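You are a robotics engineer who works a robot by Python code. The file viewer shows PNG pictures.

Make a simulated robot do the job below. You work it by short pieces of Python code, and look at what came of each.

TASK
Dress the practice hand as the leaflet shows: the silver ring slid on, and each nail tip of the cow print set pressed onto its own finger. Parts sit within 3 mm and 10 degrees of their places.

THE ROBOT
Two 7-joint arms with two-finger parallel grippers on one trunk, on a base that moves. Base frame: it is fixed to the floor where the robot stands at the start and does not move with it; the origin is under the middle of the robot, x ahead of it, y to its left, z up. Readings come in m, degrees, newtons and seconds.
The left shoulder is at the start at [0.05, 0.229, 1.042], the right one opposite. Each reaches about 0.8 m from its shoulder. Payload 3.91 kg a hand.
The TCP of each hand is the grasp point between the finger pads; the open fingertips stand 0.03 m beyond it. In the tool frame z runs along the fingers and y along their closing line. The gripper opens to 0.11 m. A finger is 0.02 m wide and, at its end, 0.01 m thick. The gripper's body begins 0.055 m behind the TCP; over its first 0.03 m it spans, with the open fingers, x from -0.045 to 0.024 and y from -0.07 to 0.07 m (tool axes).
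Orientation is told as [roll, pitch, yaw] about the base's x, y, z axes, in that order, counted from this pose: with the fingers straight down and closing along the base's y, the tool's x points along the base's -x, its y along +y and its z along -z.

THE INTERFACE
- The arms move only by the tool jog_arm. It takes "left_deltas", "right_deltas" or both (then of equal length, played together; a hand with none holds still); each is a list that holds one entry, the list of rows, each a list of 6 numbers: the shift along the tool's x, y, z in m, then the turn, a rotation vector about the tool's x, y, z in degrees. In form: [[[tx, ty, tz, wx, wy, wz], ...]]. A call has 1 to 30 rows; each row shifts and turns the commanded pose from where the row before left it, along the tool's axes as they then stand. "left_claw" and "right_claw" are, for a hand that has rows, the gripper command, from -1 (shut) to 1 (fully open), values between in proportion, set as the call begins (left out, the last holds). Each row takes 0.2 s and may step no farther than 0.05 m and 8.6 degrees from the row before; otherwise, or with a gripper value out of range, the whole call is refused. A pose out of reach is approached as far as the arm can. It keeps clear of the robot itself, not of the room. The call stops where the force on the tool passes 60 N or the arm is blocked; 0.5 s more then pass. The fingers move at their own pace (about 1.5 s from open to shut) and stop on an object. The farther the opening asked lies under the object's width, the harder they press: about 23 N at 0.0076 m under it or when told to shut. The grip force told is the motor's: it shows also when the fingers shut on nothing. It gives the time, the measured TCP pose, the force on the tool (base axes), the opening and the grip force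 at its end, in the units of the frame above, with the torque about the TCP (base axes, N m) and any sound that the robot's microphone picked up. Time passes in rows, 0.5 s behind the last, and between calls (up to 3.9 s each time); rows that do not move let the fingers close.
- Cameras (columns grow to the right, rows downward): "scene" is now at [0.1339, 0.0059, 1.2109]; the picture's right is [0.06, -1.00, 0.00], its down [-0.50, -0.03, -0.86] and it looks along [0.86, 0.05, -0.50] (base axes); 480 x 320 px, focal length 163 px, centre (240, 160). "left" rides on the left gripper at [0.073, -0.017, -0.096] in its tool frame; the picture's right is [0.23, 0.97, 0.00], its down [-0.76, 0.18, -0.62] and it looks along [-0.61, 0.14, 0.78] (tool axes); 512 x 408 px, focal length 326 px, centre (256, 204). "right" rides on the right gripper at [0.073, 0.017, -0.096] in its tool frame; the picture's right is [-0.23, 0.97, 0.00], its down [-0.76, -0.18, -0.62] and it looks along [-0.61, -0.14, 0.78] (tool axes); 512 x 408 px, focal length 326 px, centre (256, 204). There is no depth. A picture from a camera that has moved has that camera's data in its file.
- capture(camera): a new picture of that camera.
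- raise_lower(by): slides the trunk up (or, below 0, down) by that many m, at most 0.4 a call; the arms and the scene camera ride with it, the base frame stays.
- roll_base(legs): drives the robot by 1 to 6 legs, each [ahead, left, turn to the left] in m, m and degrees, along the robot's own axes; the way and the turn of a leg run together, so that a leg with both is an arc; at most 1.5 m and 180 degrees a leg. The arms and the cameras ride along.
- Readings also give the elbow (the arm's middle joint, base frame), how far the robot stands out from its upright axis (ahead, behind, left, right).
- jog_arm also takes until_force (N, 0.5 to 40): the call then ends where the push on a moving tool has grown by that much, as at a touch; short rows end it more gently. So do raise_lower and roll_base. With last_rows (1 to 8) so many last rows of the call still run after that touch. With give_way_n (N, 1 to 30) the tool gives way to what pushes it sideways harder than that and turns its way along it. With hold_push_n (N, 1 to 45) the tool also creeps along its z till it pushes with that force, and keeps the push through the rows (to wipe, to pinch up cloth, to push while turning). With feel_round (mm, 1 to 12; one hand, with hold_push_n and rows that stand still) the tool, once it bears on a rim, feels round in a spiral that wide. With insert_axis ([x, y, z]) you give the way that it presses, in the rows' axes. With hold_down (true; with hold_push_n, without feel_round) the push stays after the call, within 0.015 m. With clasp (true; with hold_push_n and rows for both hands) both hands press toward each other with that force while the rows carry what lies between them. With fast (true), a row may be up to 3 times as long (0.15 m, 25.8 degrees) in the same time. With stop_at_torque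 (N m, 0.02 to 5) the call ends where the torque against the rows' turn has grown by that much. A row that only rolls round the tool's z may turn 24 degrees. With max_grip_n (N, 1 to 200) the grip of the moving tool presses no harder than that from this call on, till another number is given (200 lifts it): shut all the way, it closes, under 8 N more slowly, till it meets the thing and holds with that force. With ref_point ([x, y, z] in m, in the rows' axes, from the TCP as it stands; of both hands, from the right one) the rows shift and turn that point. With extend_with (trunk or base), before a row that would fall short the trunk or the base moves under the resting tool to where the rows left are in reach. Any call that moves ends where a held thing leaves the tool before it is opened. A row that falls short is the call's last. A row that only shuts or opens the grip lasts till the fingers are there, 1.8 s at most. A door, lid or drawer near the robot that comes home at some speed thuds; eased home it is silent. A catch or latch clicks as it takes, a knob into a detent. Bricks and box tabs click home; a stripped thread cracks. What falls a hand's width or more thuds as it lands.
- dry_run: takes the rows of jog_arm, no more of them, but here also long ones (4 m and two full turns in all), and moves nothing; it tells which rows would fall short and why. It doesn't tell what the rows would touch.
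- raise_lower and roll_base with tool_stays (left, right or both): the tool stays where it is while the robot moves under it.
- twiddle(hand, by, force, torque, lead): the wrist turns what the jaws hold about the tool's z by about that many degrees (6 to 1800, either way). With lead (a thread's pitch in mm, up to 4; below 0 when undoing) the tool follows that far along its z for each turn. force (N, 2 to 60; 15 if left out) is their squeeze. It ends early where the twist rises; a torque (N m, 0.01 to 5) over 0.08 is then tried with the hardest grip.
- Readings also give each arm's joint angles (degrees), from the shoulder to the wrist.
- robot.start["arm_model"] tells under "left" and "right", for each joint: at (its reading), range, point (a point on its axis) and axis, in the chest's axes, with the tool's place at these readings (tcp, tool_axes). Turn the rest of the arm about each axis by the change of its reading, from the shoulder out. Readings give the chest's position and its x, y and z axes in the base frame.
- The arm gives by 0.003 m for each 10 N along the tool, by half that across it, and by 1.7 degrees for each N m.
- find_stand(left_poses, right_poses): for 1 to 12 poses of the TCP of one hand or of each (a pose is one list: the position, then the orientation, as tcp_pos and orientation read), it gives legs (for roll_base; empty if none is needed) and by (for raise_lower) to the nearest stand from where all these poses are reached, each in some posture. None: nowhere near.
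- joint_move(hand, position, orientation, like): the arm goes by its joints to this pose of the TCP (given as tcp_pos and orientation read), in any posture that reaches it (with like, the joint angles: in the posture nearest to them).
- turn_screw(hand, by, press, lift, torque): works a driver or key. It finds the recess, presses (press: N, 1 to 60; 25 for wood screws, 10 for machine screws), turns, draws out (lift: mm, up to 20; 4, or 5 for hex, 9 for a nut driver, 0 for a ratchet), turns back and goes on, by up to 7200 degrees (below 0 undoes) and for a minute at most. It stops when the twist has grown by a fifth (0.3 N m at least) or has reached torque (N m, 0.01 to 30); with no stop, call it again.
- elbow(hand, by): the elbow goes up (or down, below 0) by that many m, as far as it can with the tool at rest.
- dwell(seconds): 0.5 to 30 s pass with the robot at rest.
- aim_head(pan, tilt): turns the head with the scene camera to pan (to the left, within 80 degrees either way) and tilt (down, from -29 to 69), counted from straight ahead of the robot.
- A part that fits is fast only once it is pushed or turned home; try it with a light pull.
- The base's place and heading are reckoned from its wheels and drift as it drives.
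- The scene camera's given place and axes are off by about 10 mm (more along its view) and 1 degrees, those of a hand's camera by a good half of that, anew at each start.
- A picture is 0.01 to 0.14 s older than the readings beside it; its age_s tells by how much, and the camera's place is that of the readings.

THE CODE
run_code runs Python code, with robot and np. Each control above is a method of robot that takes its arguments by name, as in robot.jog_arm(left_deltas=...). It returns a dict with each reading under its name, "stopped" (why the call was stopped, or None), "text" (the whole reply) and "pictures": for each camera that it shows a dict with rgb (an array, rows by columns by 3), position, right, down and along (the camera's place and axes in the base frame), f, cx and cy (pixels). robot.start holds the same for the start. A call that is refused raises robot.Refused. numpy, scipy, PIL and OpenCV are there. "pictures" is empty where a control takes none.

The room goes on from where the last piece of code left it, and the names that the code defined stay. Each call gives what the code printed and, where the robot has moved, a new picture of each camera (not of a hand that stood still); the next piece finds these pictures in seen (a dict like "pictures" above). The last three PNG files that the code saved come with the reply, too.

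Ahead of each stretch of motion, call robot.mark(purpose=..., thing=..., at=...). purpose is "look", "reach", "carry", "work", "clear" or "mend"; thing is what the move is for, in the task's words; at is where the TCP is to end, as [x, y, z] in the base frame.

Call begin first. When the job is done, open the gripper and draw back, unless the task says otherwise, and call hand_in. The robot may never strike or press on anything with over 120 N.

Request:
begin()

```text
The code runs in /workdir/runs/start0.
time: 0.0
left_tcp_pos: [0.4611, 0.2189, 1.1259]
left_orientation: [0.1, 0.0, 0.1]
left_contact_force: [0.0, 0.4, 0.2]
left_ft_torque: [0.03, 0.05, 0.04]
left_opening: 0.1103
left_gripper_force: 0.0
left_joint angles: [122.6, 37.7, -88.3, 79.5, -66.9, 115.2, -132.5]
left_elbow: [0.2638, 0.4012, 1.1803]
right_tcp_pos: [0.3181, -0.1517, 1.1403]
right_orientation: [0.0, 0.0, 0.0]
right_contact_force: [0.5, -0.2, -0.2]
right_ft_torque: [0.0, -0.03, -0.01]
right_opening: 0.1101
right_gripper_force: 0.2
right_joint angles: [125.3, 39.2, -75.1, 105.3, -50.1, 115.2, -100.8]
right_elbow: [0.2539, -0.4099, 1.1913]
trunk travel left (down, up): [-0.262, 0.241]
robot x, y, heading: [-0.0005, 0.0009, 0.3]
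stands out: [0.51, 0.295, 0.466, 0.476]
chest position: [0.0005, 0.0009, 1.0414]
chest axes: [[1.0, 0.0, 0.0], [0.0, 1.0, 0.0], [0.0, 0.0, 1.0]]
head pan, tilt: [3.3, 30.1]
at 0 s; pictures: scene, right, left
```

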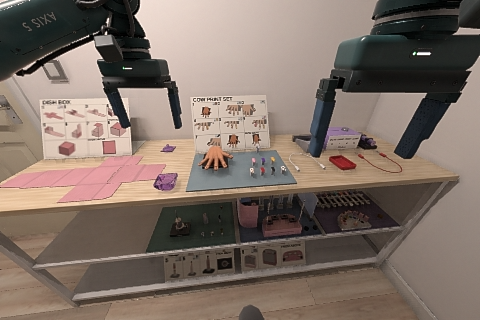

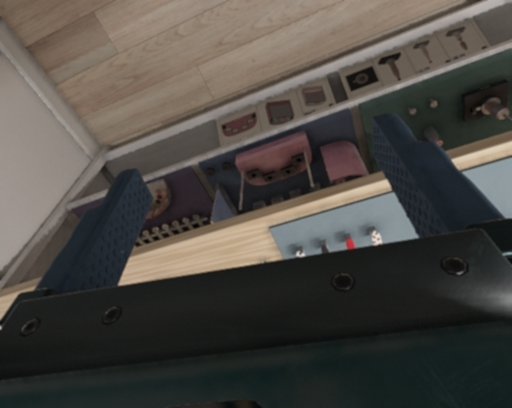

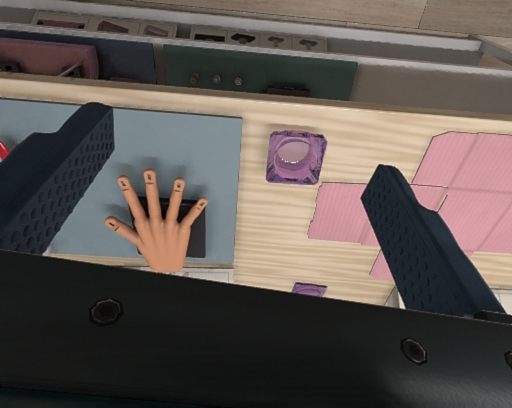

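```python
from PIL import Image
import numpy as np
S=robot.start
print(S.keys())
for k,v in S['pictures'].items():
    print(k,{a:(b if a!='rgb' else b.shape) for a,b in v.items()})
print(S['arm_model'])
def crop(p,box,scale,name):
    im=Image.fromarray(np.asarray(p['rgb']).astype(np.uint8)).crop(box)
    im=im.resize((int(im.width*scale),int(im.height*scale)),Image.BICUBIC); im.save(name)
crop(S['pictures']['scene'],(170,85,310,200),8,'a.png')
crop(S['pictures']['left'],(0,80,260,300),4,'b.png')
crop(S['pictures']['right'],(250,180,430,280),6,'c.png')
```

```text
dict_keys(['stopped', 'text', 'time', 'left_tcp_pos', 'left_orientation', 'left_contact_force', 'left_ft_torque', 'left_opening', 'left_gripper_force', 'left_joint angles', 'left_elbow', 'right_tcp_pos', 'right_orientation', 'right_contact_force', 'right_ft_torque', 'right_opening', 'right_gripper_force', 'right_joint angles', 'right_elbow', 'trunk travel left (down, up)', 'robot x, y, heading', 'stands out', 'chest position', 'chest axes', 'head pan, tilt', 'pictures', 'arm_model'])
scene {'position': array([0.1339, 0.0059, 1.2109]), 'right': array([ 0.0572, -0.9984,  0.    ]), 'down': array([-0.5014, -0.0287, -0.8647]), 'along': array([ 0.8633,  0.0494, -0.5022]), 'f': 163.2, 'cx': 240.0, 'cy': 160.0, 'age_s': 0.037, 'rgb': (320, 480, 3)}
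right {'position': array([ 0.2462, -0.1349,  1.2365]), 'right': array([ 2.265e-01,  9.740e-01, -2.000e-04]), 'down': array([ 0.7617, -0.177 ,  0.6233]), 'along': array([ 0.6071, -0.1412, -0.782 ]), 'f': 326.3, 'cx': 256.0, 'cy': 204.0, 'age_s': 0.044, 'rgb': (408, 512, 3)}
left {'position': array([0.3895, 0.2009, 1.2215]), 'right': array([-0.2275,  0.9738, -0.0016]), 'down': array([0.7617, 0.1789, 0.6228]), 'along': array([ 0.6067,  0.1405, -0.7824]), 'f': 326.3, 'cx': 256.0, 'cy': 204.0, 'age_s': 0.05, 'rgb': (408, 512, 3)}
{'left': {'at': [122.62, 37.75, -88.34, 79.52, -66.89, 115.16, -132.53], 'range': [[-66.0, 170.0], [-23.0, 147.0], [-147.0, 147.0], [2.0, 144.0], [-164.0, 164.0], [-115.0, 115.0], [-172.0, 172.0]], 'point': [[0.05, 0.1646, 0.0], [0.05, 0.229, 0.0], [0.1119, 0.2859, 0.0396], [0.2665, 0.403, 0.1392], [0.3366, 0.354, 0.1872], [0.4615, 0.2181, 0.274], [0.4615, 0.2181, 0.219]], 'axis': [[0.0, -1.0, 0.0], [-0.539, 0.0, 0.8423], [-0.666, -0.6122, -0.4262], [0.5537, -0.0228, -0.8324], [-0.6126, 0.6659, -0.4258], [0.7361, 0.6769, -0.0004], [-0.0001, 0.0008, 1.0]], 'slides': [False, False, False, False, False, False, False], 'tcp': [0.4616, 0.218, 0.084], 'tool_axes': [[-1.0, -0.0013, -0.0001], [-0.0013, 1.0, -0.0008], [0.0001, -0.0008, -1.0]]}, 'right': {'at': [125.29, 39.25, -75.06, 105.33, -50.11, 115.16, -100.85], 'range': [[-66.0, 170.0], [-23.0, 147.0], [-147.0, 147.0], [2.0, 144.0], [-164.0, 164.0], [-115.0, 115.0], [-172.0, 172.0]], 'point': [[0.05, -0.1646, 0.0], [0.05, -0.229, 0.0], [0.1088, -0.2878, 0.0416], [0.253, -0.4102, 0.15], [0.2834, -0.3331, 0.2024], [0.3181, -0.1517, 0.2891], [0.3181, -0.1517, 0.2341]], 'axis': [[0.0, -1.0, 0.0], [0.5777, 0.0, -0.8162], [0.6321, -0.6326, 0.4474], [-0.6913, -0.1997, 0.6944], [0.1704, 0.8889, 0.4252], [-0.9821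, 0.1882, 0.0], [0.0, 0.0, -1.0]], 'slides': [False, False, False, False, False, False, False], 'tcp': [0.3181, -0.1517, 0.0991], 'tool_axes': [[-1.0, 0.0, 0.0], [0.0, 1.0, 0.0], [0.0, 0.0, -1.0]]}}
at 0 s; pictures: a.png, b.png, c.png
```

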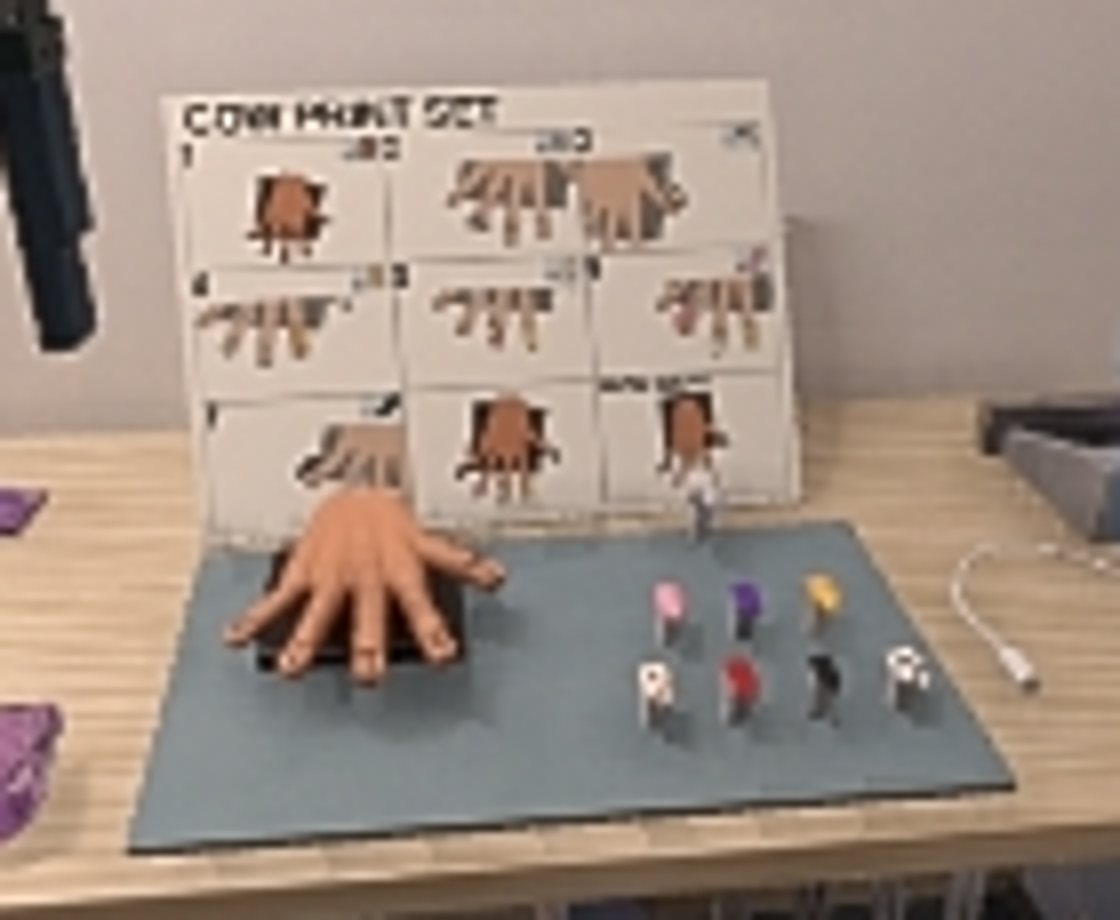

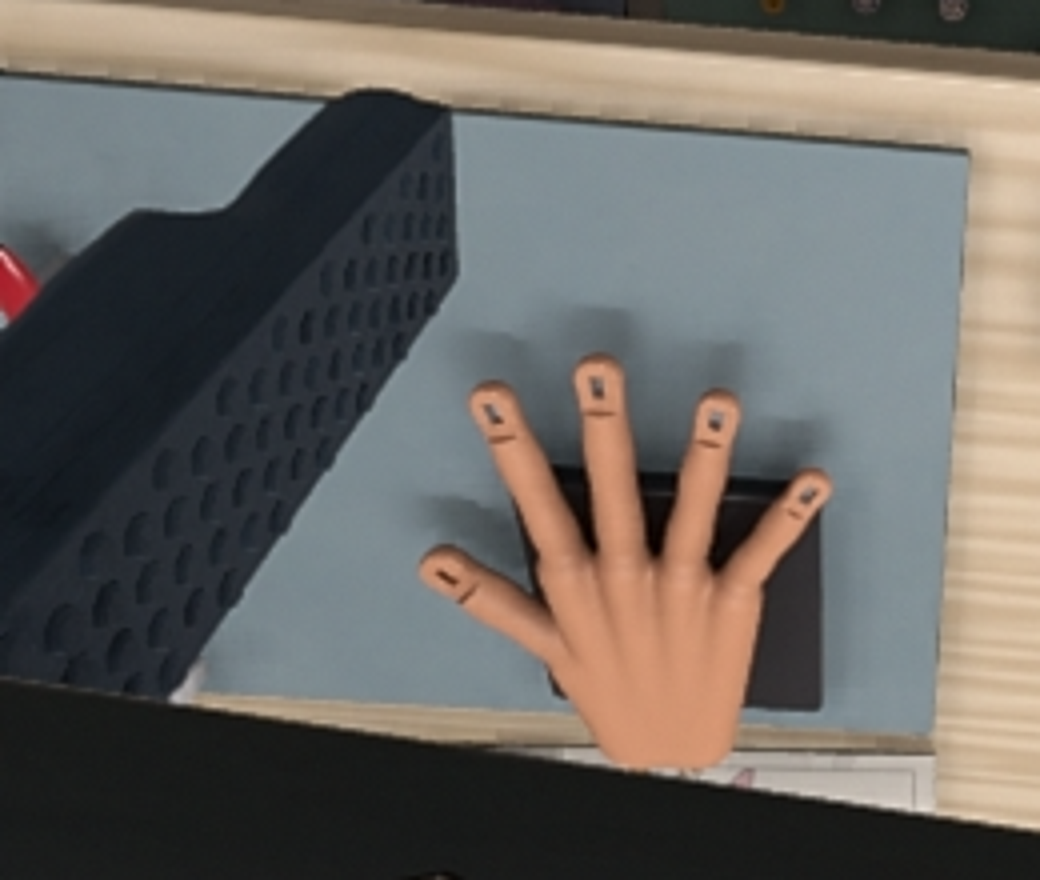

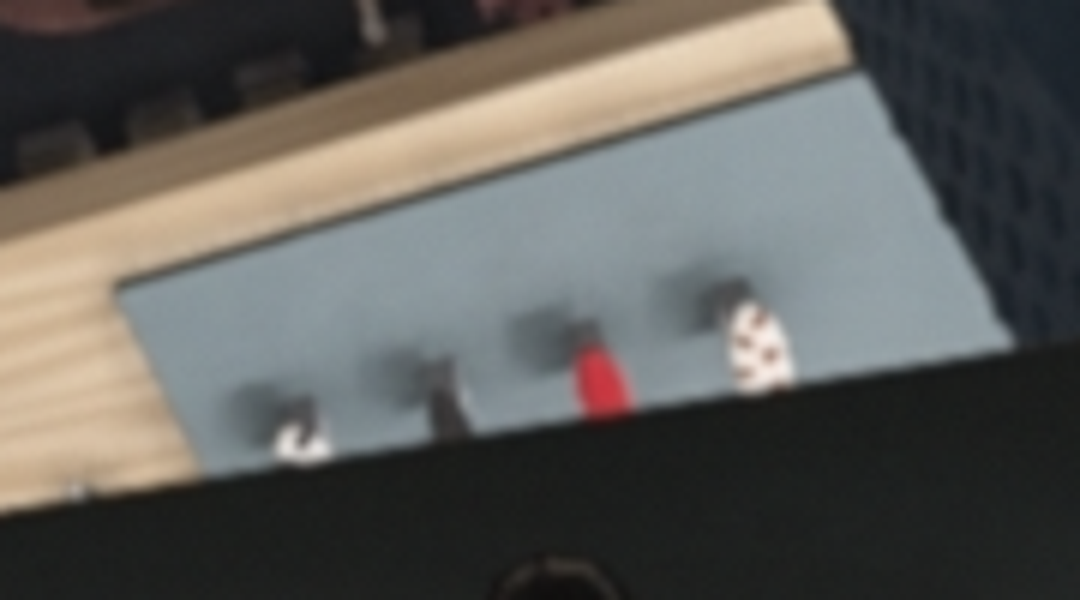

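```python
from scipy.spatial.transform import Rotation as Rot
import cv2
np.set_printoptions(precision=4,suppress=True,linewidth=160)
def ray(p,u,v):
    d=np.array(p['along'])+np.array(p['right'])*(u-p['cx'])/p['f']+np.array(p['down'])*(v-p['cy'])/p['f']
    return np.array(p['position'],float),d/np.linalg.norm(d)
def tri(obs):
    A=np.zeros((3,3));b=np.zeros(3);rs=[]
    for p,u,v in obs:
        o,d=ray(p,u,v);M=np.eye(3)-np.outer(d,d);A+=M;b+=M@o;rs.append((o,M))
    X=np.linalg.solve(A,b)
    return X,[round(float(np.linalg.norm(M@(X-o)))*1000,1) for o,M in rs]
def onz(p,u,v,z):
    o,d=ray(p,u,v);return o+d*(z-o[2])/d[2]
def proj(p,X):
    d=np.asarray(X)-np.array(p['position'])
    z=d@np.array(p['along'])
    return np.stack([p['cx']+p['f']*(d@np.array(p['right']))/z,p['cy']+p['f']*(d@np.array(p['down']))/z],-1)
P0=S['pictures'];sc,L,R_=P0['scene'],P0['left'],P0['right']
s=lambda x,y:(sc,170+x/8,85+y/8)
l=lambda x,y:(L,x/4,80+y/4)
r=lambda x,y:(R_,250+x/6,180+y/6)
print('matFL',tri([s(130,850),l(968,150)]))
print('matFR',tri([s(1013,787),r(118,290)]))
print('matBL',tri([s(208,550),l(932,735)]))
for n,a,b in [('pinky',(240,630),(808,493)),('ring',(293,657),(716,420)),('mid',(367,664),(598,386)),('idx',(441,645),(493,413)),('thumb',(488,570),(446,577))]:
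    print(n,tri([s(*a),l(*b)]))
print('spots',tri([s(655,682),r(758,350)]))
print('red',tri([s(741,680),r(603,390)]))
```

```text
matFL (array([0.5631, 0.2212, 0.8269]), [1.4, 1.4])
matFR (array([ 0.6553, -0.1964,  0.8   ]), [9.7, 9.7])
matBL (array([0.8296, 0.2618, 0.835 ]), [0.7, 0.7])
pinky (array([0.6703, 0.1926, 0.8777]), [1.3, 1.3])
ring (array([0.6461, 0.1603, 0.8789]), [1.5, 1.5])
mid (array([0.64  , 0.1237, 0.8805]), [1.8, 1.8])
idx (array([0.6578, 0.0916, 0.8809]), [1.7, 1.7])
thumb (array([0.7296, 0.076 , 0.8837]), [2.7, 2.7])
spots (array([ 0.6908, -0.0159,  0.8322]), [8.3, 8.3])
red (array([ 0.7   , -0.0605,  0.8294]), [8.0, 8.0])
at 0 s; pictures: none, as the robot has not moved
```

```python
z=0.828
for n,a in dict(ringbase=(700,537),pink=(668,640),purple=(742,636),yellow=(818,630),spots=(656,728),red=(738,723),black=(820,718),cow=(902,710),matFL=(130,850),matFR=(1013,787),matBR=(847,521),matBL=(208,550),lfBL=(207,540),lfBR=(802,500),edge1=(0,905),edge2=(1120,818)).items():
    print(n,onz(*s(*a),z))
poses=[[0.82,-0.03,0.88,0,0,8],[0.67,-0.13,0.87,0,0,8],[0.73,0.076,0.9,0,0,65],[0.67,0.19,0.9,0,0,-35],[0.64,0.12,0.95,0,0,8],[0.82,-0.03,0.95,0,0,8],[0.6,0.17,0.88,0,0,-10]]
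r_=robot.find_stand(left_poses=poses);print(r_['text'])
r_=robot.find_stand(right_poses=poses);print(r_['text'])
crop(sc,(0,0,480,320),3,'a.png')
```

```text
ringbase [ 0.877  -0.0409  0.828 ]
pink [ 0.7514 -0.0188  0.828 ]
purple [ 0.758 -0.06   0.828]
yellow [ 0.7669 -0.1031  0.828 ]
spots [ 0.6677 -0.0116  0.828 ]
red [ 0.6744 -0.0528  0.828 ]
black [ 0.6811 -0.0944  0.828 ]
cow [ 0.6906 -0.137   0.828 ]
matFL [0.5631 0.2196 0.828 ]
matFR [ 0.6301 -0.1783  0.828 ]
matBR [ 0.9052 -0.1374  0.828 ]
matBL [0.8417 0.2668 0.828 ]
lfBL [0.855  0.2714 0.828 ]
lfBR [ 0.9352 -0.1113  0.828 ]
edge1 [0.5263 0.262  0.828 ]
edge2 [ 0.6101 -0.2213  0.828 ]
legs: [[0.3, -0.15, 0.0]]
by: 0.0
legs: [[0.225, 0.15, 0.0], [0.0, 0.0, 15.0]]
by: 0.0
at 0 s; pictures: scene, a.png
```

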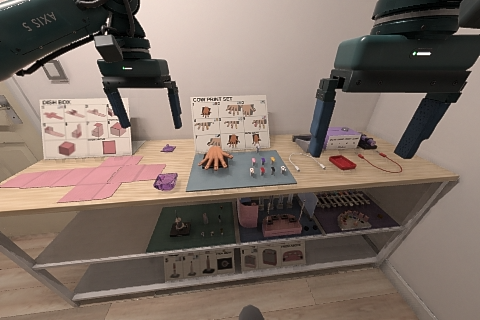

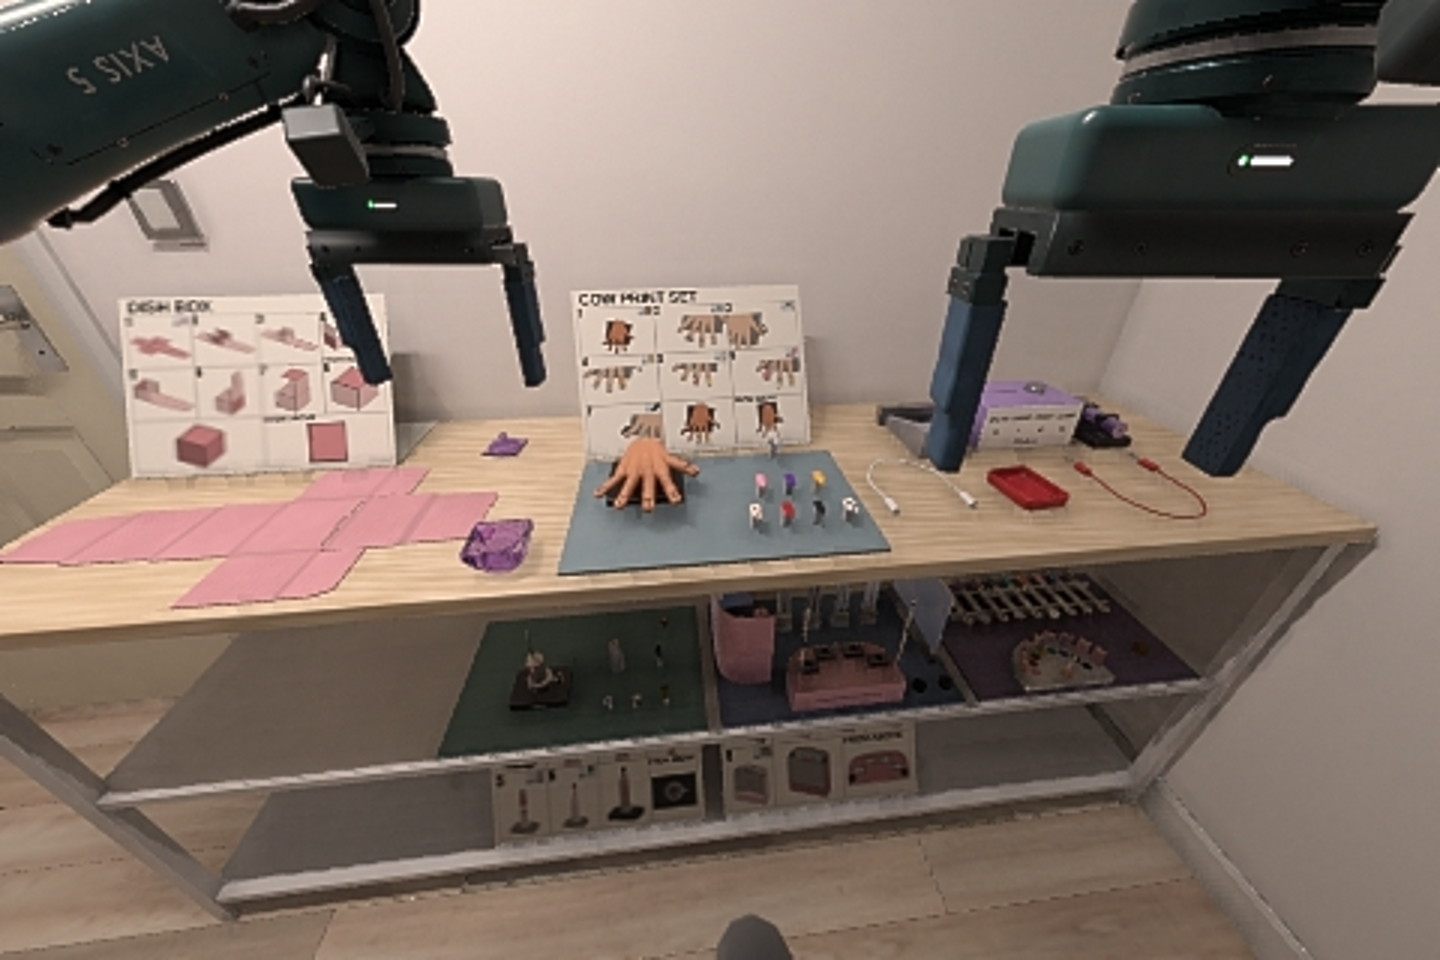

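```python
n9=np.array([np.cos(np.radians(9.7)),np.sin(np.radians(9.7)),0])
for a in [(228,918),(1135,802)]:
    X=onz(sc,a[0]/3,a[1]/3,0);print(X,X@n9)
print('wall',onz(sc,1160/3,810/3,0),onz(sc,1310/3,958/3,0))
robot.mark(purpose="look",thing="room before the table",at=[0.4611,0.2189,1.1259])
r_=robot.aim_head(pan=3,tilt=48)
print(r_['text'])
p=r_['pictures'].get('scene') or robot.capture(camera='scene')['pictures']['scene']
sc1=p
crop(p,(0,0,480,320),3,'a.png')
```

```text
[0.473  0.9807 0.    ] 0.6314730888210678
[ 0.792  -0.9165  0.    ] 0.6262719932311582
wall [ 0.7776 -0.9619  0.    ] [ 0.5321 -1.0569  0.    ]
time: 1.2
left_tcp_pos: [0.4611, 0.2189, 1.1259]
left_orientation: [0.1, 0.0, 0.1]
left_contact_force: [-0.2, 0.0, 0.1]
left_ft_torque: [0.03, 0.01, 0.01]
left_opening: 0.1103
left_gripper_force: 0.1
left_joint angles: [122.6, 37.8, -88.3, 79.5, -66.9, 115.2, -132.5]
left_elbow: [0.2638, 0.4012, 1.1803]
right_tcp_pos: [0.3181, -0.1517, 1.1403]
right_orientation: [0.0, 0.0, 0.0]
right_contact_force: [0.6, -0.2, -1.2]
right_ft_torque: [0.0, 0.0, -0.03]
right_opening: 0.1101
right_gripper_force: 0.1
right_joint angles: [125.3, 39.2, -75.1, 105.3, -50.1, 115.2, -100.8]
right_elbow: [0.2539, -0.4099, 1.1913]
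trunk travel left (down, up): [-0.262, 0.241]
robot x, y, heading: [-0.0005, 0.0009, 0.3]
stands out: [0.51, 0.295, 0.466, 0.476]
chest position: [0.0005, 0.0009, 1.0414]
chest axes: [[1.0, 0.0, 0.0], [0.0, 1.0, 0.0], [0.0, 0.0, 1.0]]
head pan, tilt: [2.9, 48.0]
at 1 s; pictures: scene, a.png
```

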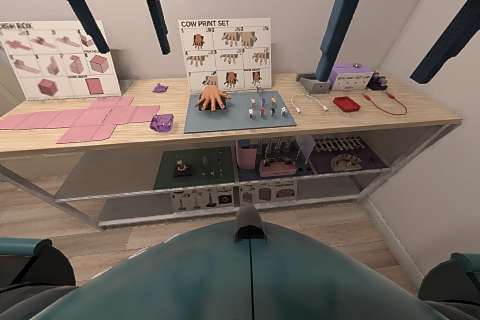

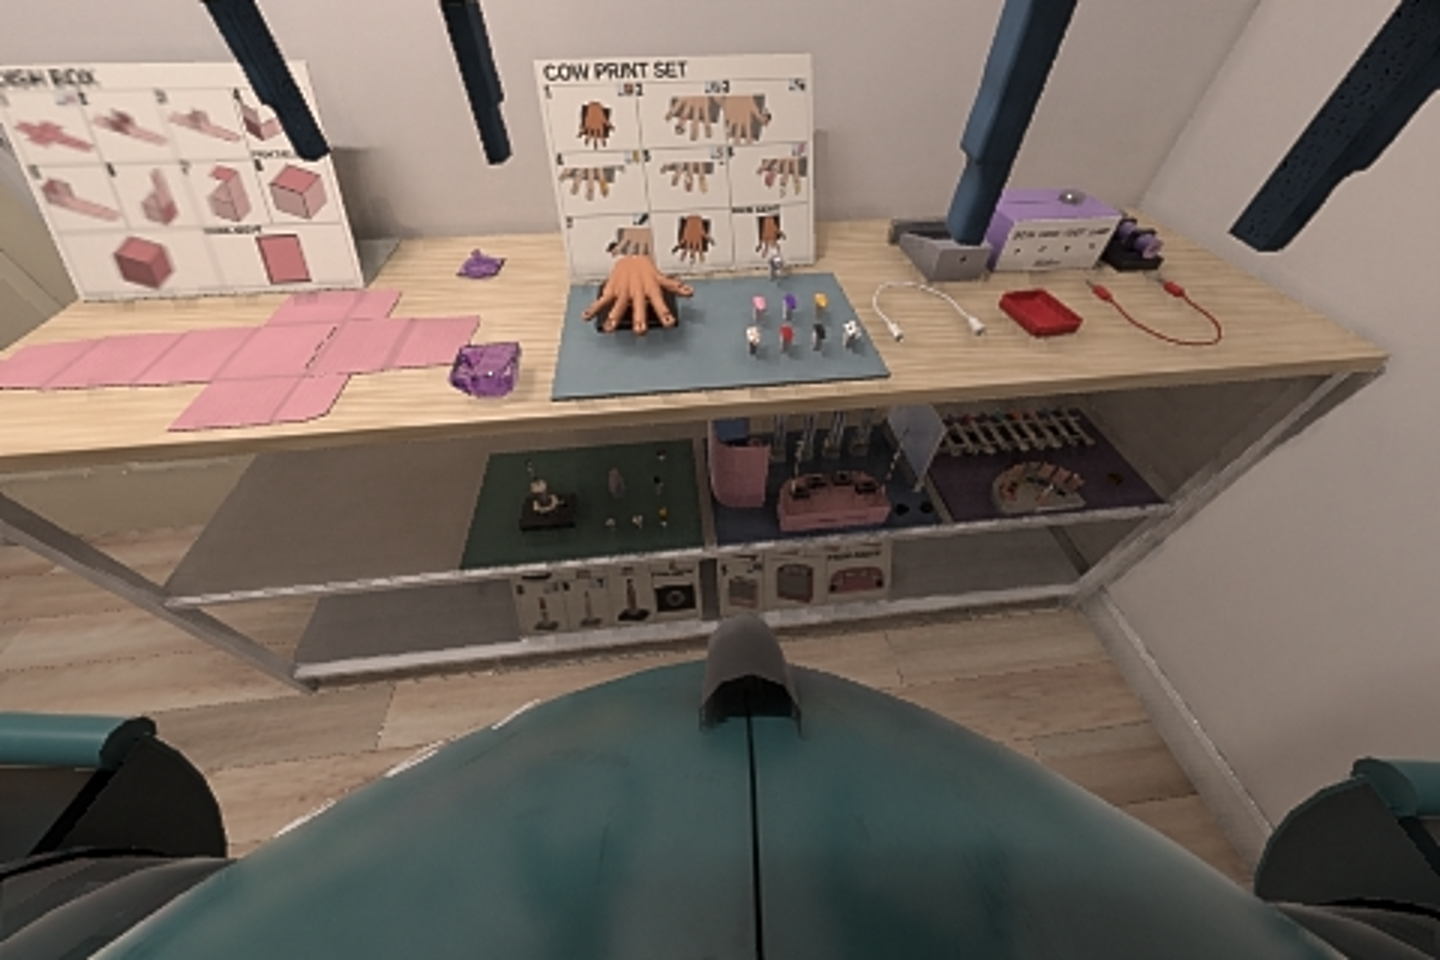

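```python
R0=np.diag([-1.,1,-1])
def RofO(o): return Rot.from_euler('xyz',o,degrees=True).as_matrix()@R0
def OofR(R): return Rot.from_matrix(R@R0).as_euler('xyz',degrees=True)
t9=np.array([-n9[1],n9[0],0])
B=0.21*n9-0.235*t9
a=Rot.from_euler('z',-5.0,degrees=True).apply(B)
print(B,a)
robot.mark(purpose="reach",thing="silver ring",at=list(B+0.461*n9+0.219*t9+np.array([0,0,1.126])))
st=robot.roll_base(legs=[[float(a[0]),float(a[1]),9.4]])
print(st['text'])
p=robot.capture(camera='scene')['pictures']['scene'];sc2=p
crop(p,(80,0,320,160),6,'a.png')
```

```text
[ 0.2466 -0.1963  0.    ] [ 0.2285 -0.217   0.    ]
time: 4.0
left_tcp_pos: [0.6688, 0.0924, 1.1245]
left_orientation: [0.0, 0.1, 9.2]
left_contact_force: [0.7, -0.5, -0.5]
left_ft_torque: [0.04, -0.01, 0.01]
left_opening: 0.1103
left_gripper_force: 0.1
left_joint angles: [122.6, 37.7, -88.3, 79.5, -66.9, 115.2, -132.5]
left_elbow: [0.4471, 0.245, 1.1798]
right_tcp_pos: [0.5852, -0.2946, 1.1407]
right_orientation: [0.0, 0.1, 9.2]
right_contact_force: [-0.3, 0.6, -0.4]
right_ft_torque: [0.0, -0.01, 0.0]
right_opening: 0.1101
right_gripper_force: 0.0
right_joint angles: [125.3, 39.2, -75.1, 105.3, -50.1, 115.2, -100.8]
right_elbow: [0.5623, -0.5617, 1.1934]
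trunk travel left (down, up): [-0.262, 0.241]
robot x, y, heading: [0.2482, -0.1974, 9.0]
stands out: [0.51, 0.295, 0.466, 0.476]
chest position: [0.2471, -0.1961, 1.0422]
chest axes: [[0.9872, 0.1594, -0.0002], [-0.1594, 0.9872, 0.0], [0.0002, 0.0, 1.0]]
head pan, tilt: [2.9, 48.0]
at 4 s; pictures: scene, right, left, a.png
```

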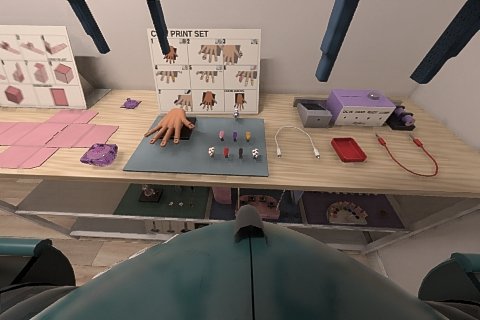

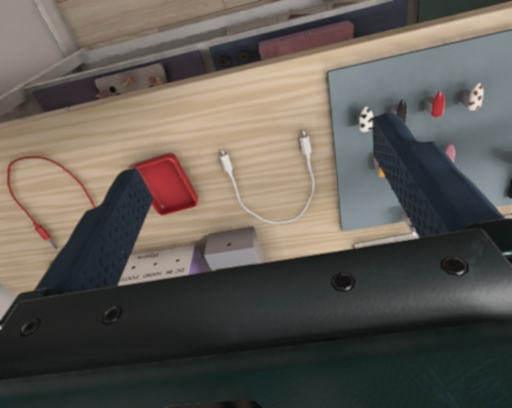

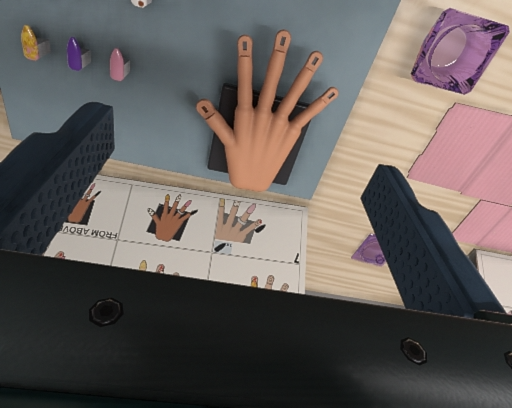

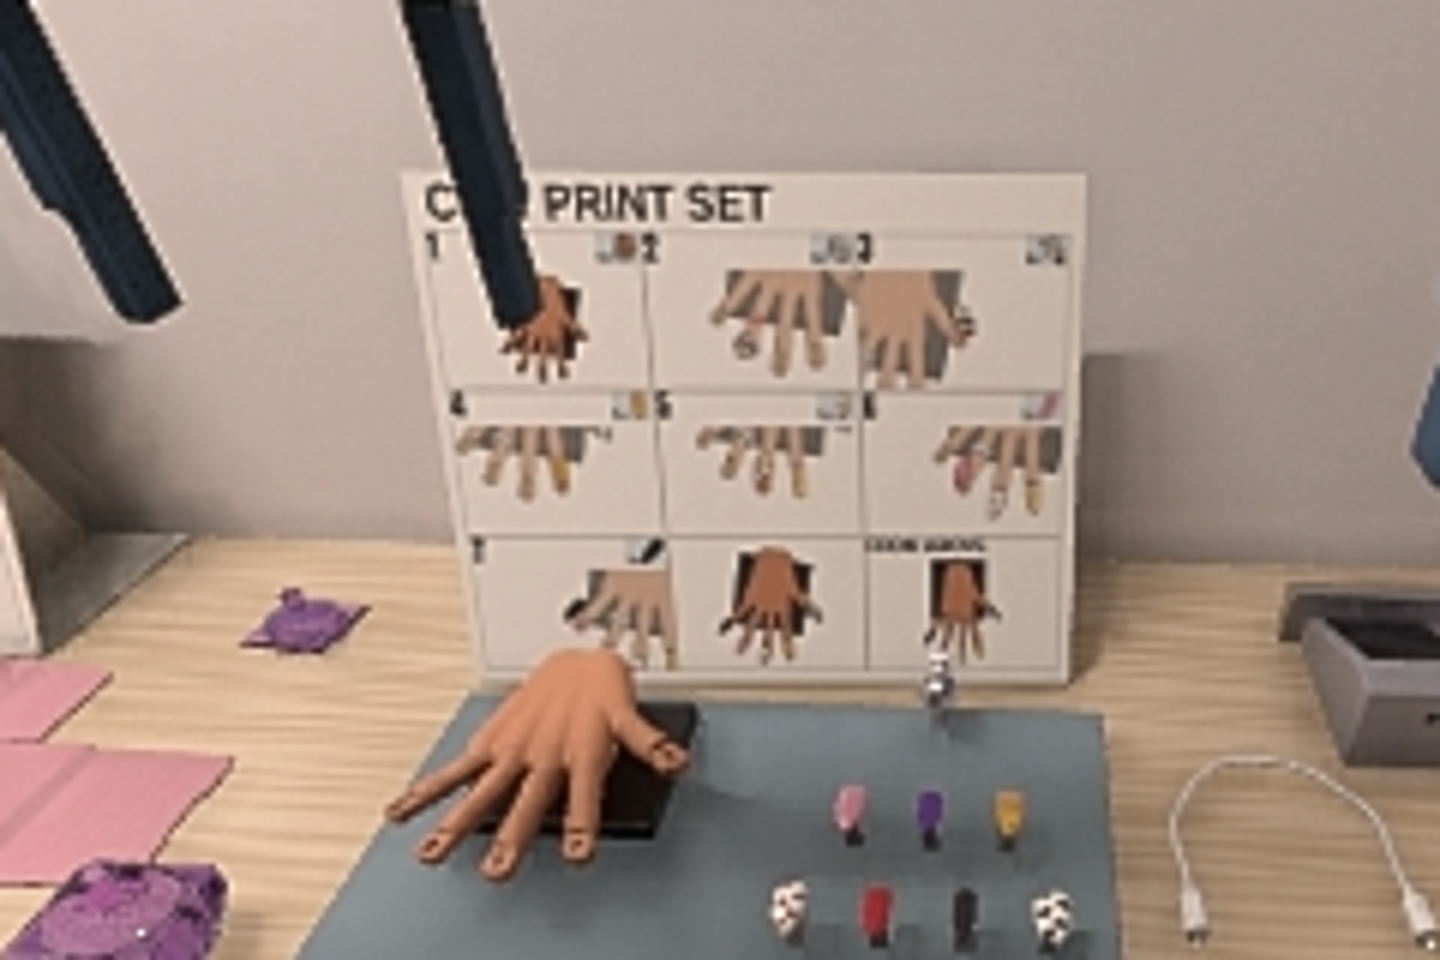

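```python
import pickle
DB={}
def keep(name,p,st,hand='left'):
    q=dict(p);q['rgb']=np.asarray(p['rgb']).astype(np.uint8)
    q['tcp']=np.array(st[hand+'_tcp_pos'],float);q['R']=RofO(st[hand+'_orientation']);q['open']=st[hand+'_opening'];q['q']=st[hand+'_joint angles']
    DB[name]=q;return q
def snap(name,cam='left',n=4):
    ims=[]
    for i in range(n):
        r=robot.capture(camera=cam);p=r['pictures'][cam];ims.append(np.asarray(p['rgb']).astype(float))
    p=dict(p);p['rgb']=np.clip(np.mean(ims,0)+.5,0,255)
    return keep(name,p,r if 'left_tcp_pos' in r else st,'right' if cam=='right' else 'left')
keep('L0',L,S)
r=robot.capture(camera='left');print(r['text']);print(r.keys())
p=snap('L1');snap('R1','right');snap('S1','scene')
def cropr(p,box,scale,name):
    im=Image.fromarray(p['rgb']).crop(box)
    im=im.resize((int(im.width*scale),int(im.height*scale)),Image.BICUBIC).rotate(180); im.save(name)
crop(p,(170,10,370,210),6,'a.png')
cropr(p,(40,160,320,300),5,'b.png')
crop(p,(0,0,170,110),8,'c.png')
```

```text
taken
dict_keys(['stopped', 'text', 'taken', 'pictures'])
at 4 s; pictures: a.png, b.png, c.png
```

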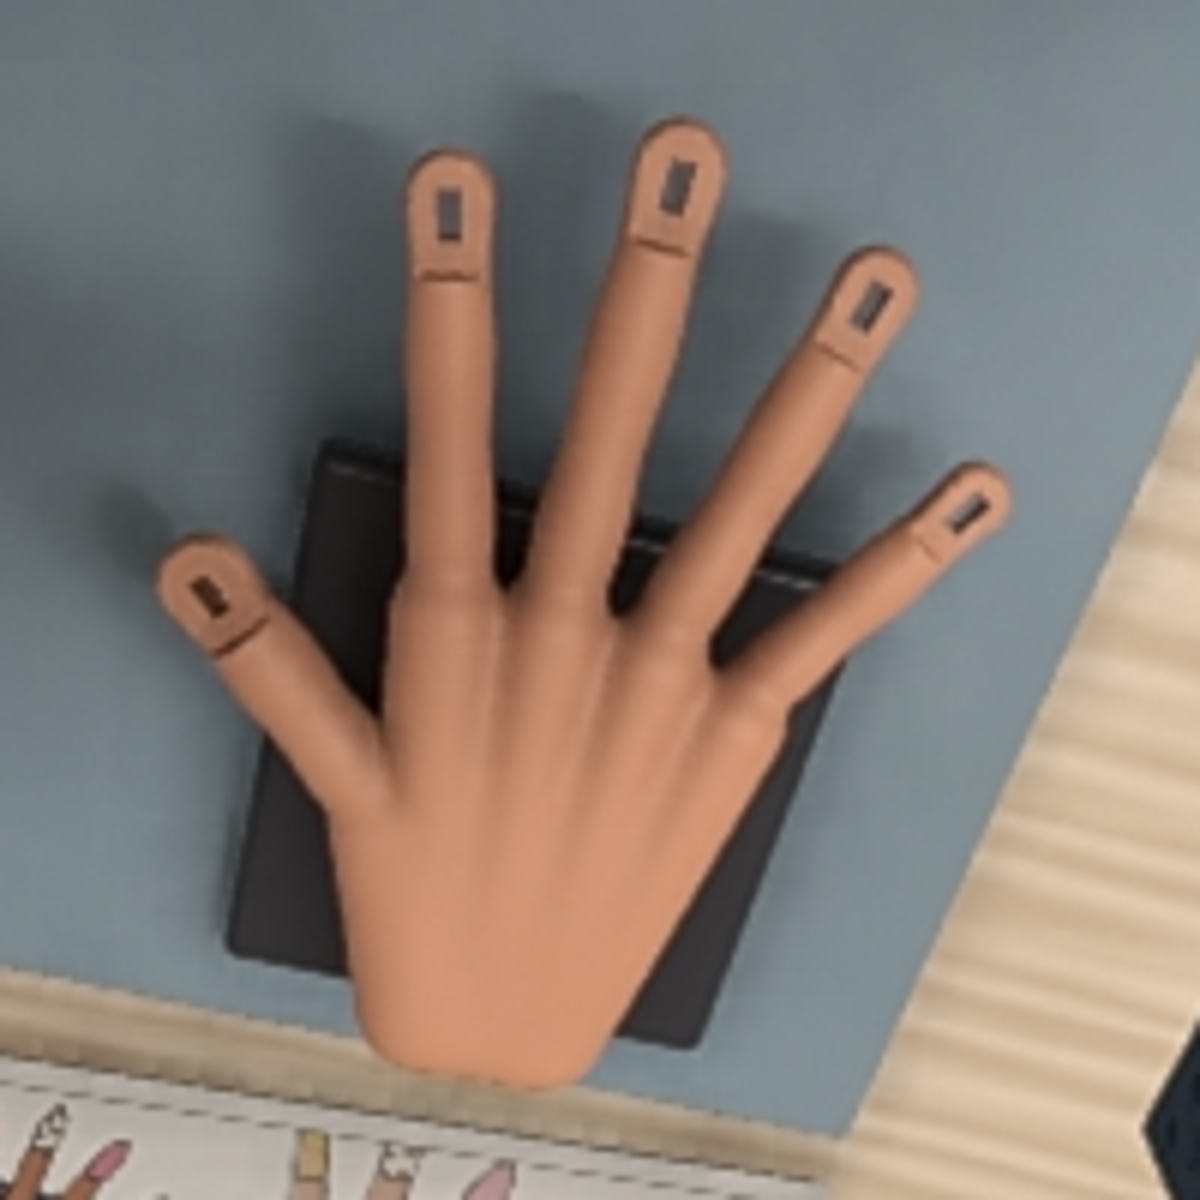

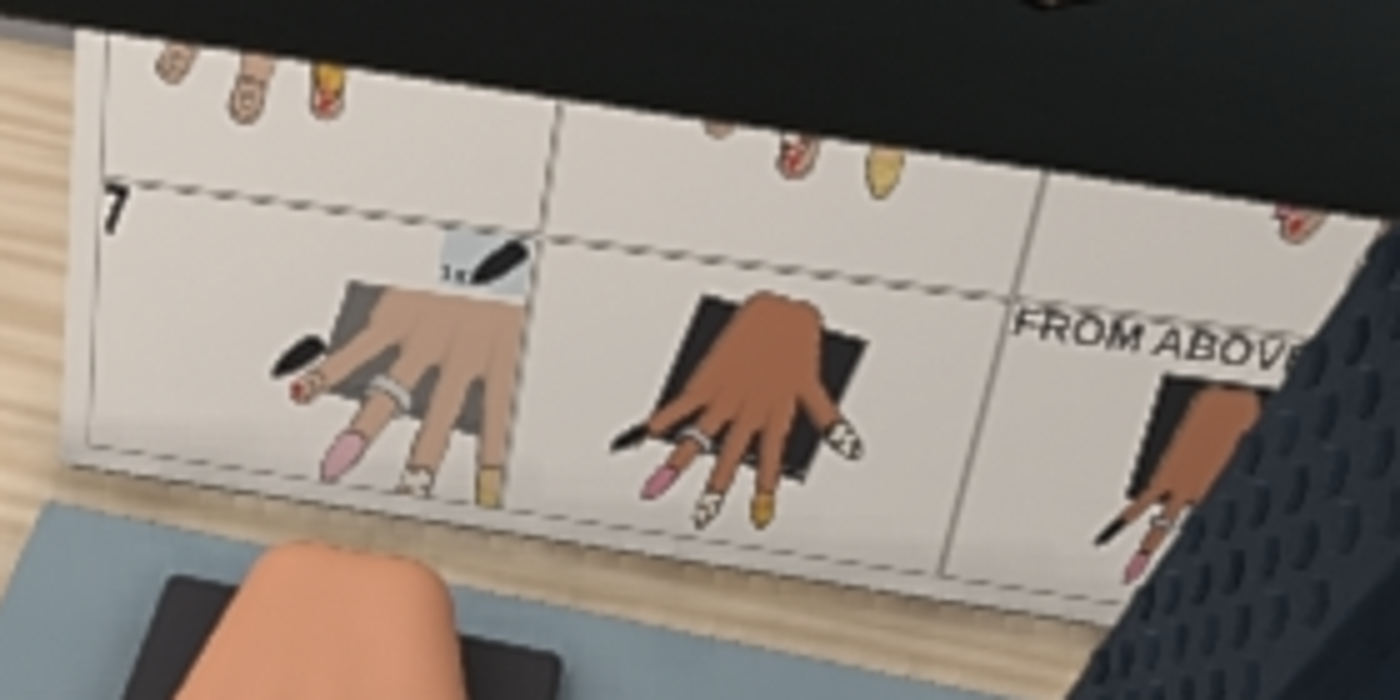

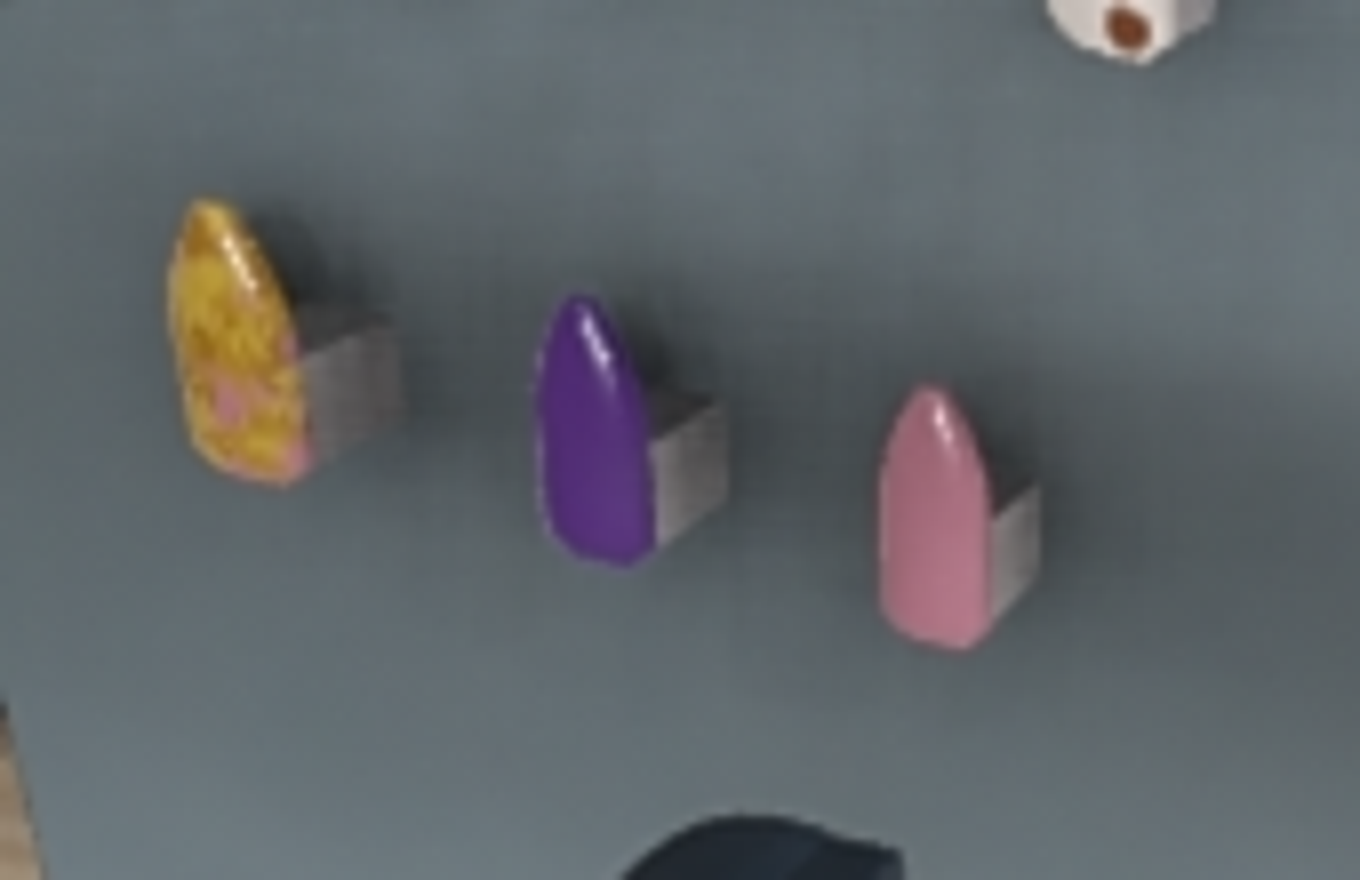

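```python
YT=9.7
RT=Rot.from_euler('z',YT,degrees=True).as_matrix()
def T(n,t,z): return RT@np.array([n,t,z],float)
def iT(X): return np.asarray(X)@RT
def cur(hand='left'): return np.array(st[hand+'_tcp_pos'],float),RofO(st[hand+'_orientation'])
def rows_between(poses):
    out=[]
    for (p0,Ra),(p1,Rb) in zip(poses[:-1],poses[1:]):
        out.append([float(x) for x in np.r_[Ra.T@(p1-p0),Rot.from_matrix(Ra.T@Rb).as_rotvec(degrees=True)]])
    return out
def interp(a,b,s): return a[0]+(b[0]-a[0])*s,a[1]@Rot.from_rotvec(Rot.from_matrix(a[1].T@b[1]).as_rotvec()*s).as_matrix()
def path(wps,step=0.025,dang=5,start=None,hand='left'):
    ps=[start or cur(hand)]
    for w in wps:
        a=ps[-1];b=(np.array(w[0],float),w[1]);stp=w[2] if len(w)>2 else step
        n=max(1,int(np.ceil(max(np.linalg.norm(b[0]-a[0])/stp,np.degrees(Rot.from_matrix(a[1].T@b[1]).magnitude())/dang))))
        ps+=[interp(a,b,(i+1)/n) for i in range(n)]
    return ps
def claw(w): return float(w/0.055-1)
def brief(s,h='left'):
    print('t',s['time'],'stopped',s['stopped'],'pos',s[h+'_tcp_pos'],'ori',s[h+'_orientation'],'F',s[h+'_contact_force'],'M',s[h+'_ft_torque'],'open',s[h+'_opening'],'gf',s[h+'_gripper_force'],'q',s[h+'_joint angles'],'chest',s['chest position'])
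    for k in s:
        if k not in S: print('  ',k,':',s[k])
def go(wps,step=0.025,dang=5,start=None,extra=0,**kw):
    global st
    rows=rows_between(path(wps,step,dang,start))+[[0.]*6]*extra
    st=robot.jog_arm(left_deltas=[rows],**kw);brief(st)
    p,R=cur();print('   err mm',(p-np.array(wps[-1][0]))*1000,'deg',Rot.from_matrix(R@wps[-1][1].T).as_rotvec(degrees=True))
    return st
def dry(wps,step=0.05,dang=8,start=None):
    print(robot.dry_run(left_deltas=[rows_between(path(wps,step,dang,start))])['text'])
p=DB['L1']
Rc0=p['R'].T@np.array([p['right'],p['down'],p['along']]).T; tc0=p['R'].T@(p['position']-p['tcp'])
print(Rc0,tc0)
p=DB['L0'];print(p['R'].T@np.array([p['right'],p['down'],p['along']]).T, p['R'].T@(p['position']-p['tcp']))
def vcam(pos,R,Rc=None,tc=None):
    Rc=Rc0 if Rc is None else Rc;tc=tc0 if tc is None else tc
    M=R@Rc;return dict(position=pos+R@tc,right=M[:,0],down=M[:,1],along=M[:,2],f=326.3,cx=256.,cy=204.)
s2=lambda x,y:(DB['S1'],80+x/6,y/6)
K={}
for n,a,b in [('TL',(163,97),(402,174)),('TR',(767,78),(1086,174)),('BR',(802,500),(1068,686)),('ring',(700,492),(937,680)),('ringbase',(700,537),(938,722))]:
    X,e=tri([s(*a),s2(*b)]);K[n]=X;print(n,iT(X),e)
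l1=lambda x,y:(DB['L1'],170+x/6,10+y/6)
for n,a,b in [('pinky',(968,515),(808,493)),('ringf',(871,306),(716,420)),('mid',(678,188),(598,386)),('idx',(449,214),(493,413)),('thumb',(210,597),(446,577))]:
    X,e=tri([l1(*a),l(*b)]);K[n]=X;print(n,iT(X),e)
K['BL']=T(0.89,0.125,0.83)
for pos,pit in [(T(0.68,-0.10,1.07),-38),(T(0.68,-0.10,1.07),-45)]:
    c=vcam(pos,RofO([0,pit,YT]));print(iT(c['position']),{k:proj(c,v).round().tolist() for k,v in K.items()})
dry([(T(0.68,-0.10,1.07),RofO([0,-40,YT])),(T(0.80,-0.188,0.96),RofO([0,-25,YT])),(T(0.85,-0.188,0.895),RofO([0,-20,YT]))])
```

```text
[[ 0.2273 -0.7598 -0.6091]
 [ 0.9739  0.1775  0.142 ]
 [ 0.0002 -0.6254  0.7802]] [ 0.0725 -0.0159 -0.0976]
[[ 0.2258 -0.762  -0.6069]
 [ 0.9742  0.1787  0.1381]
 [ 0.0033 -0.6225  0.7826]] [ 0.0716 -0.0177 -0.0956]
TL [1.0748 0.1427 1.0602] [4.0, 4.0]
TR [ 1.1092 -0.2768  1.0588] [5.3, 5.3]
BR [ 0.9239 -0.2776  0.8115] [6.1, 6.1]
ring [ 0.869  -0.1919  0.8482] [5.8, 5.8]
ringbase [ 0.8654 -0.1925  0.8188] [4.9, 4.9]
pinky [0.7134 0.0739 0.8568] [2.6, 2.6]
ringf [0.6821 0.0439 0.8578] [2.1, 2.1]
mid [0.6712 0.0056 0.8569] [2.3, 2.3]
idx [ 0.6838 -0.0316  0.8574] [2.1, 2.1]
thumb [ 0.7604 -0.0632  0.8583] [2.3, 2.3]
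[ 0.5628 -0.1159  1.1023] {'TL': [357.0, 274.0], 'TR': [98.0, 234.0], 'BR': [106.0, 13.0], 'ring': [168.0, 22.0], 'ringbase': [173.0, -4.0], 'pinky': [528.0, -37.0], 'ringf': [537.0, -98.0], 'mid': [497.0, -142.0], 'idx': [422.0, -135.0], 'thumb': [320.0, -29.0], 'BL': [425.0, 87.0]}
[ 0.5598 -0.1159  1.0878] {'TL': [360.0, 245.0], 'TR': [105.0, 201.0], 'BR': [104.0, -31.0], 'ring': [170.0, -18.0], 'ringbase': [175.0, -47.0], 'pinky': [569.0, -78.0], 'ringf': [587.0, -150.0], 'mid': [546.0, -205.0], 'idx': [456.0, -197.0], 'thumb': [335.0, -72.0], 'BL': [443.0, 55.0]}
every row is in reach
at 4 s; pictures: scene
```

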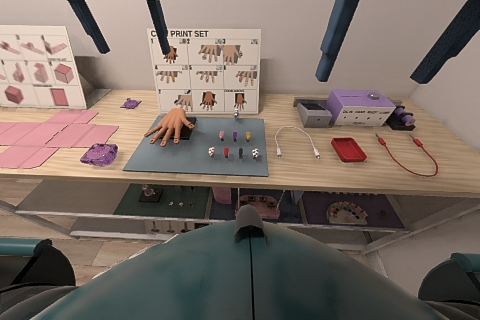

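```python
for a,b in [(L,DB['L1']),(R_,DB['R1']),(sc1,DB['S1'])]:
    for p in (a,b): print(p['position'],p['right'],p['down'],p['along'])
CMD=(T(0.71,-0.10,1.06),RofO([0,-36,YT]))
robot.mark(purpose="reach",thing="silver ring",at=list(CMD[0]))
go([CMD])
p=snap('L2');p['cmd']=CMD
print(p['R'].T@np.array([p['right'],p['down'],p['along']]).T, p['R'].T@(p['position']-p['tcp']))
cropr(p,(60,0,480,300),3.5,'a.png')
```

```text
[0.3895 0.2009 1.2215] [-0.2275  0.9738 -0.0016] [0.7617 0.1789 0.6228] [ 0.6067  0.1405 -0.7824]
[0.6    0.0651 1.2222] [-0.3801  0.925   0.0002] [0.7227 0.2969 0.6241] [ 0.5772  0.2373 -0.7813]
[ 0.2462 -0.1349  1.2365] [ 0.2265  0.974  -0.0002] [ 0.7617 -0.177   0.6233] [ 0.6071 -0.1412 -0.782 ]
[ 0.5112 -0.2902  1.236 ] [ 0.0688  0.9976 -0.0013] [ 0.7813 -0.0531  0.6219] [ 0.6204 -0.0438 -0.7831]
[0.119  0.0046 1.1803] [ 0.0513 -0.9987  0.    ] [-0.7425 -0.0381 -0.6688] [ 0.6679  0.0343 -0.7435]
[ 0.3642 -0.1721  1.1804] [ 0.2098 -0.9777  0.    ] [-0.7271 -0.156  -0.6686] [ 0.6537  0.1403 -0.7437]
t 6.7 stopped None pos [0.7161, 0.0234, 1.0624] ori [0.1, -35.9, 9.7] F [0.0, 0.8, -0.4] M [0.02, 0.01, -0.02] open 0.1103 gf 0.0 q [123.6, 39.3, -97.6, 108.4, -94.6, 82.5, -109.9] chest [0.2473, -0.1963, 1.0422]
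   left joints allow a turn about the tool's z of : [60.0, -280.0]
   err mm [-0.5984  2.3429  2.4   ] deg [0.0629 0.1122 0.0587]
[[ 0.2293 -0.7622 -0.6053]
 [ 0.9734  0.1787  0.1436]
 [-0.0013 -0.6221  0.783 ]] [ 0.0717 -0.0178 -0.096 ]
at 7 s; pictures: scene, left, a.png
```

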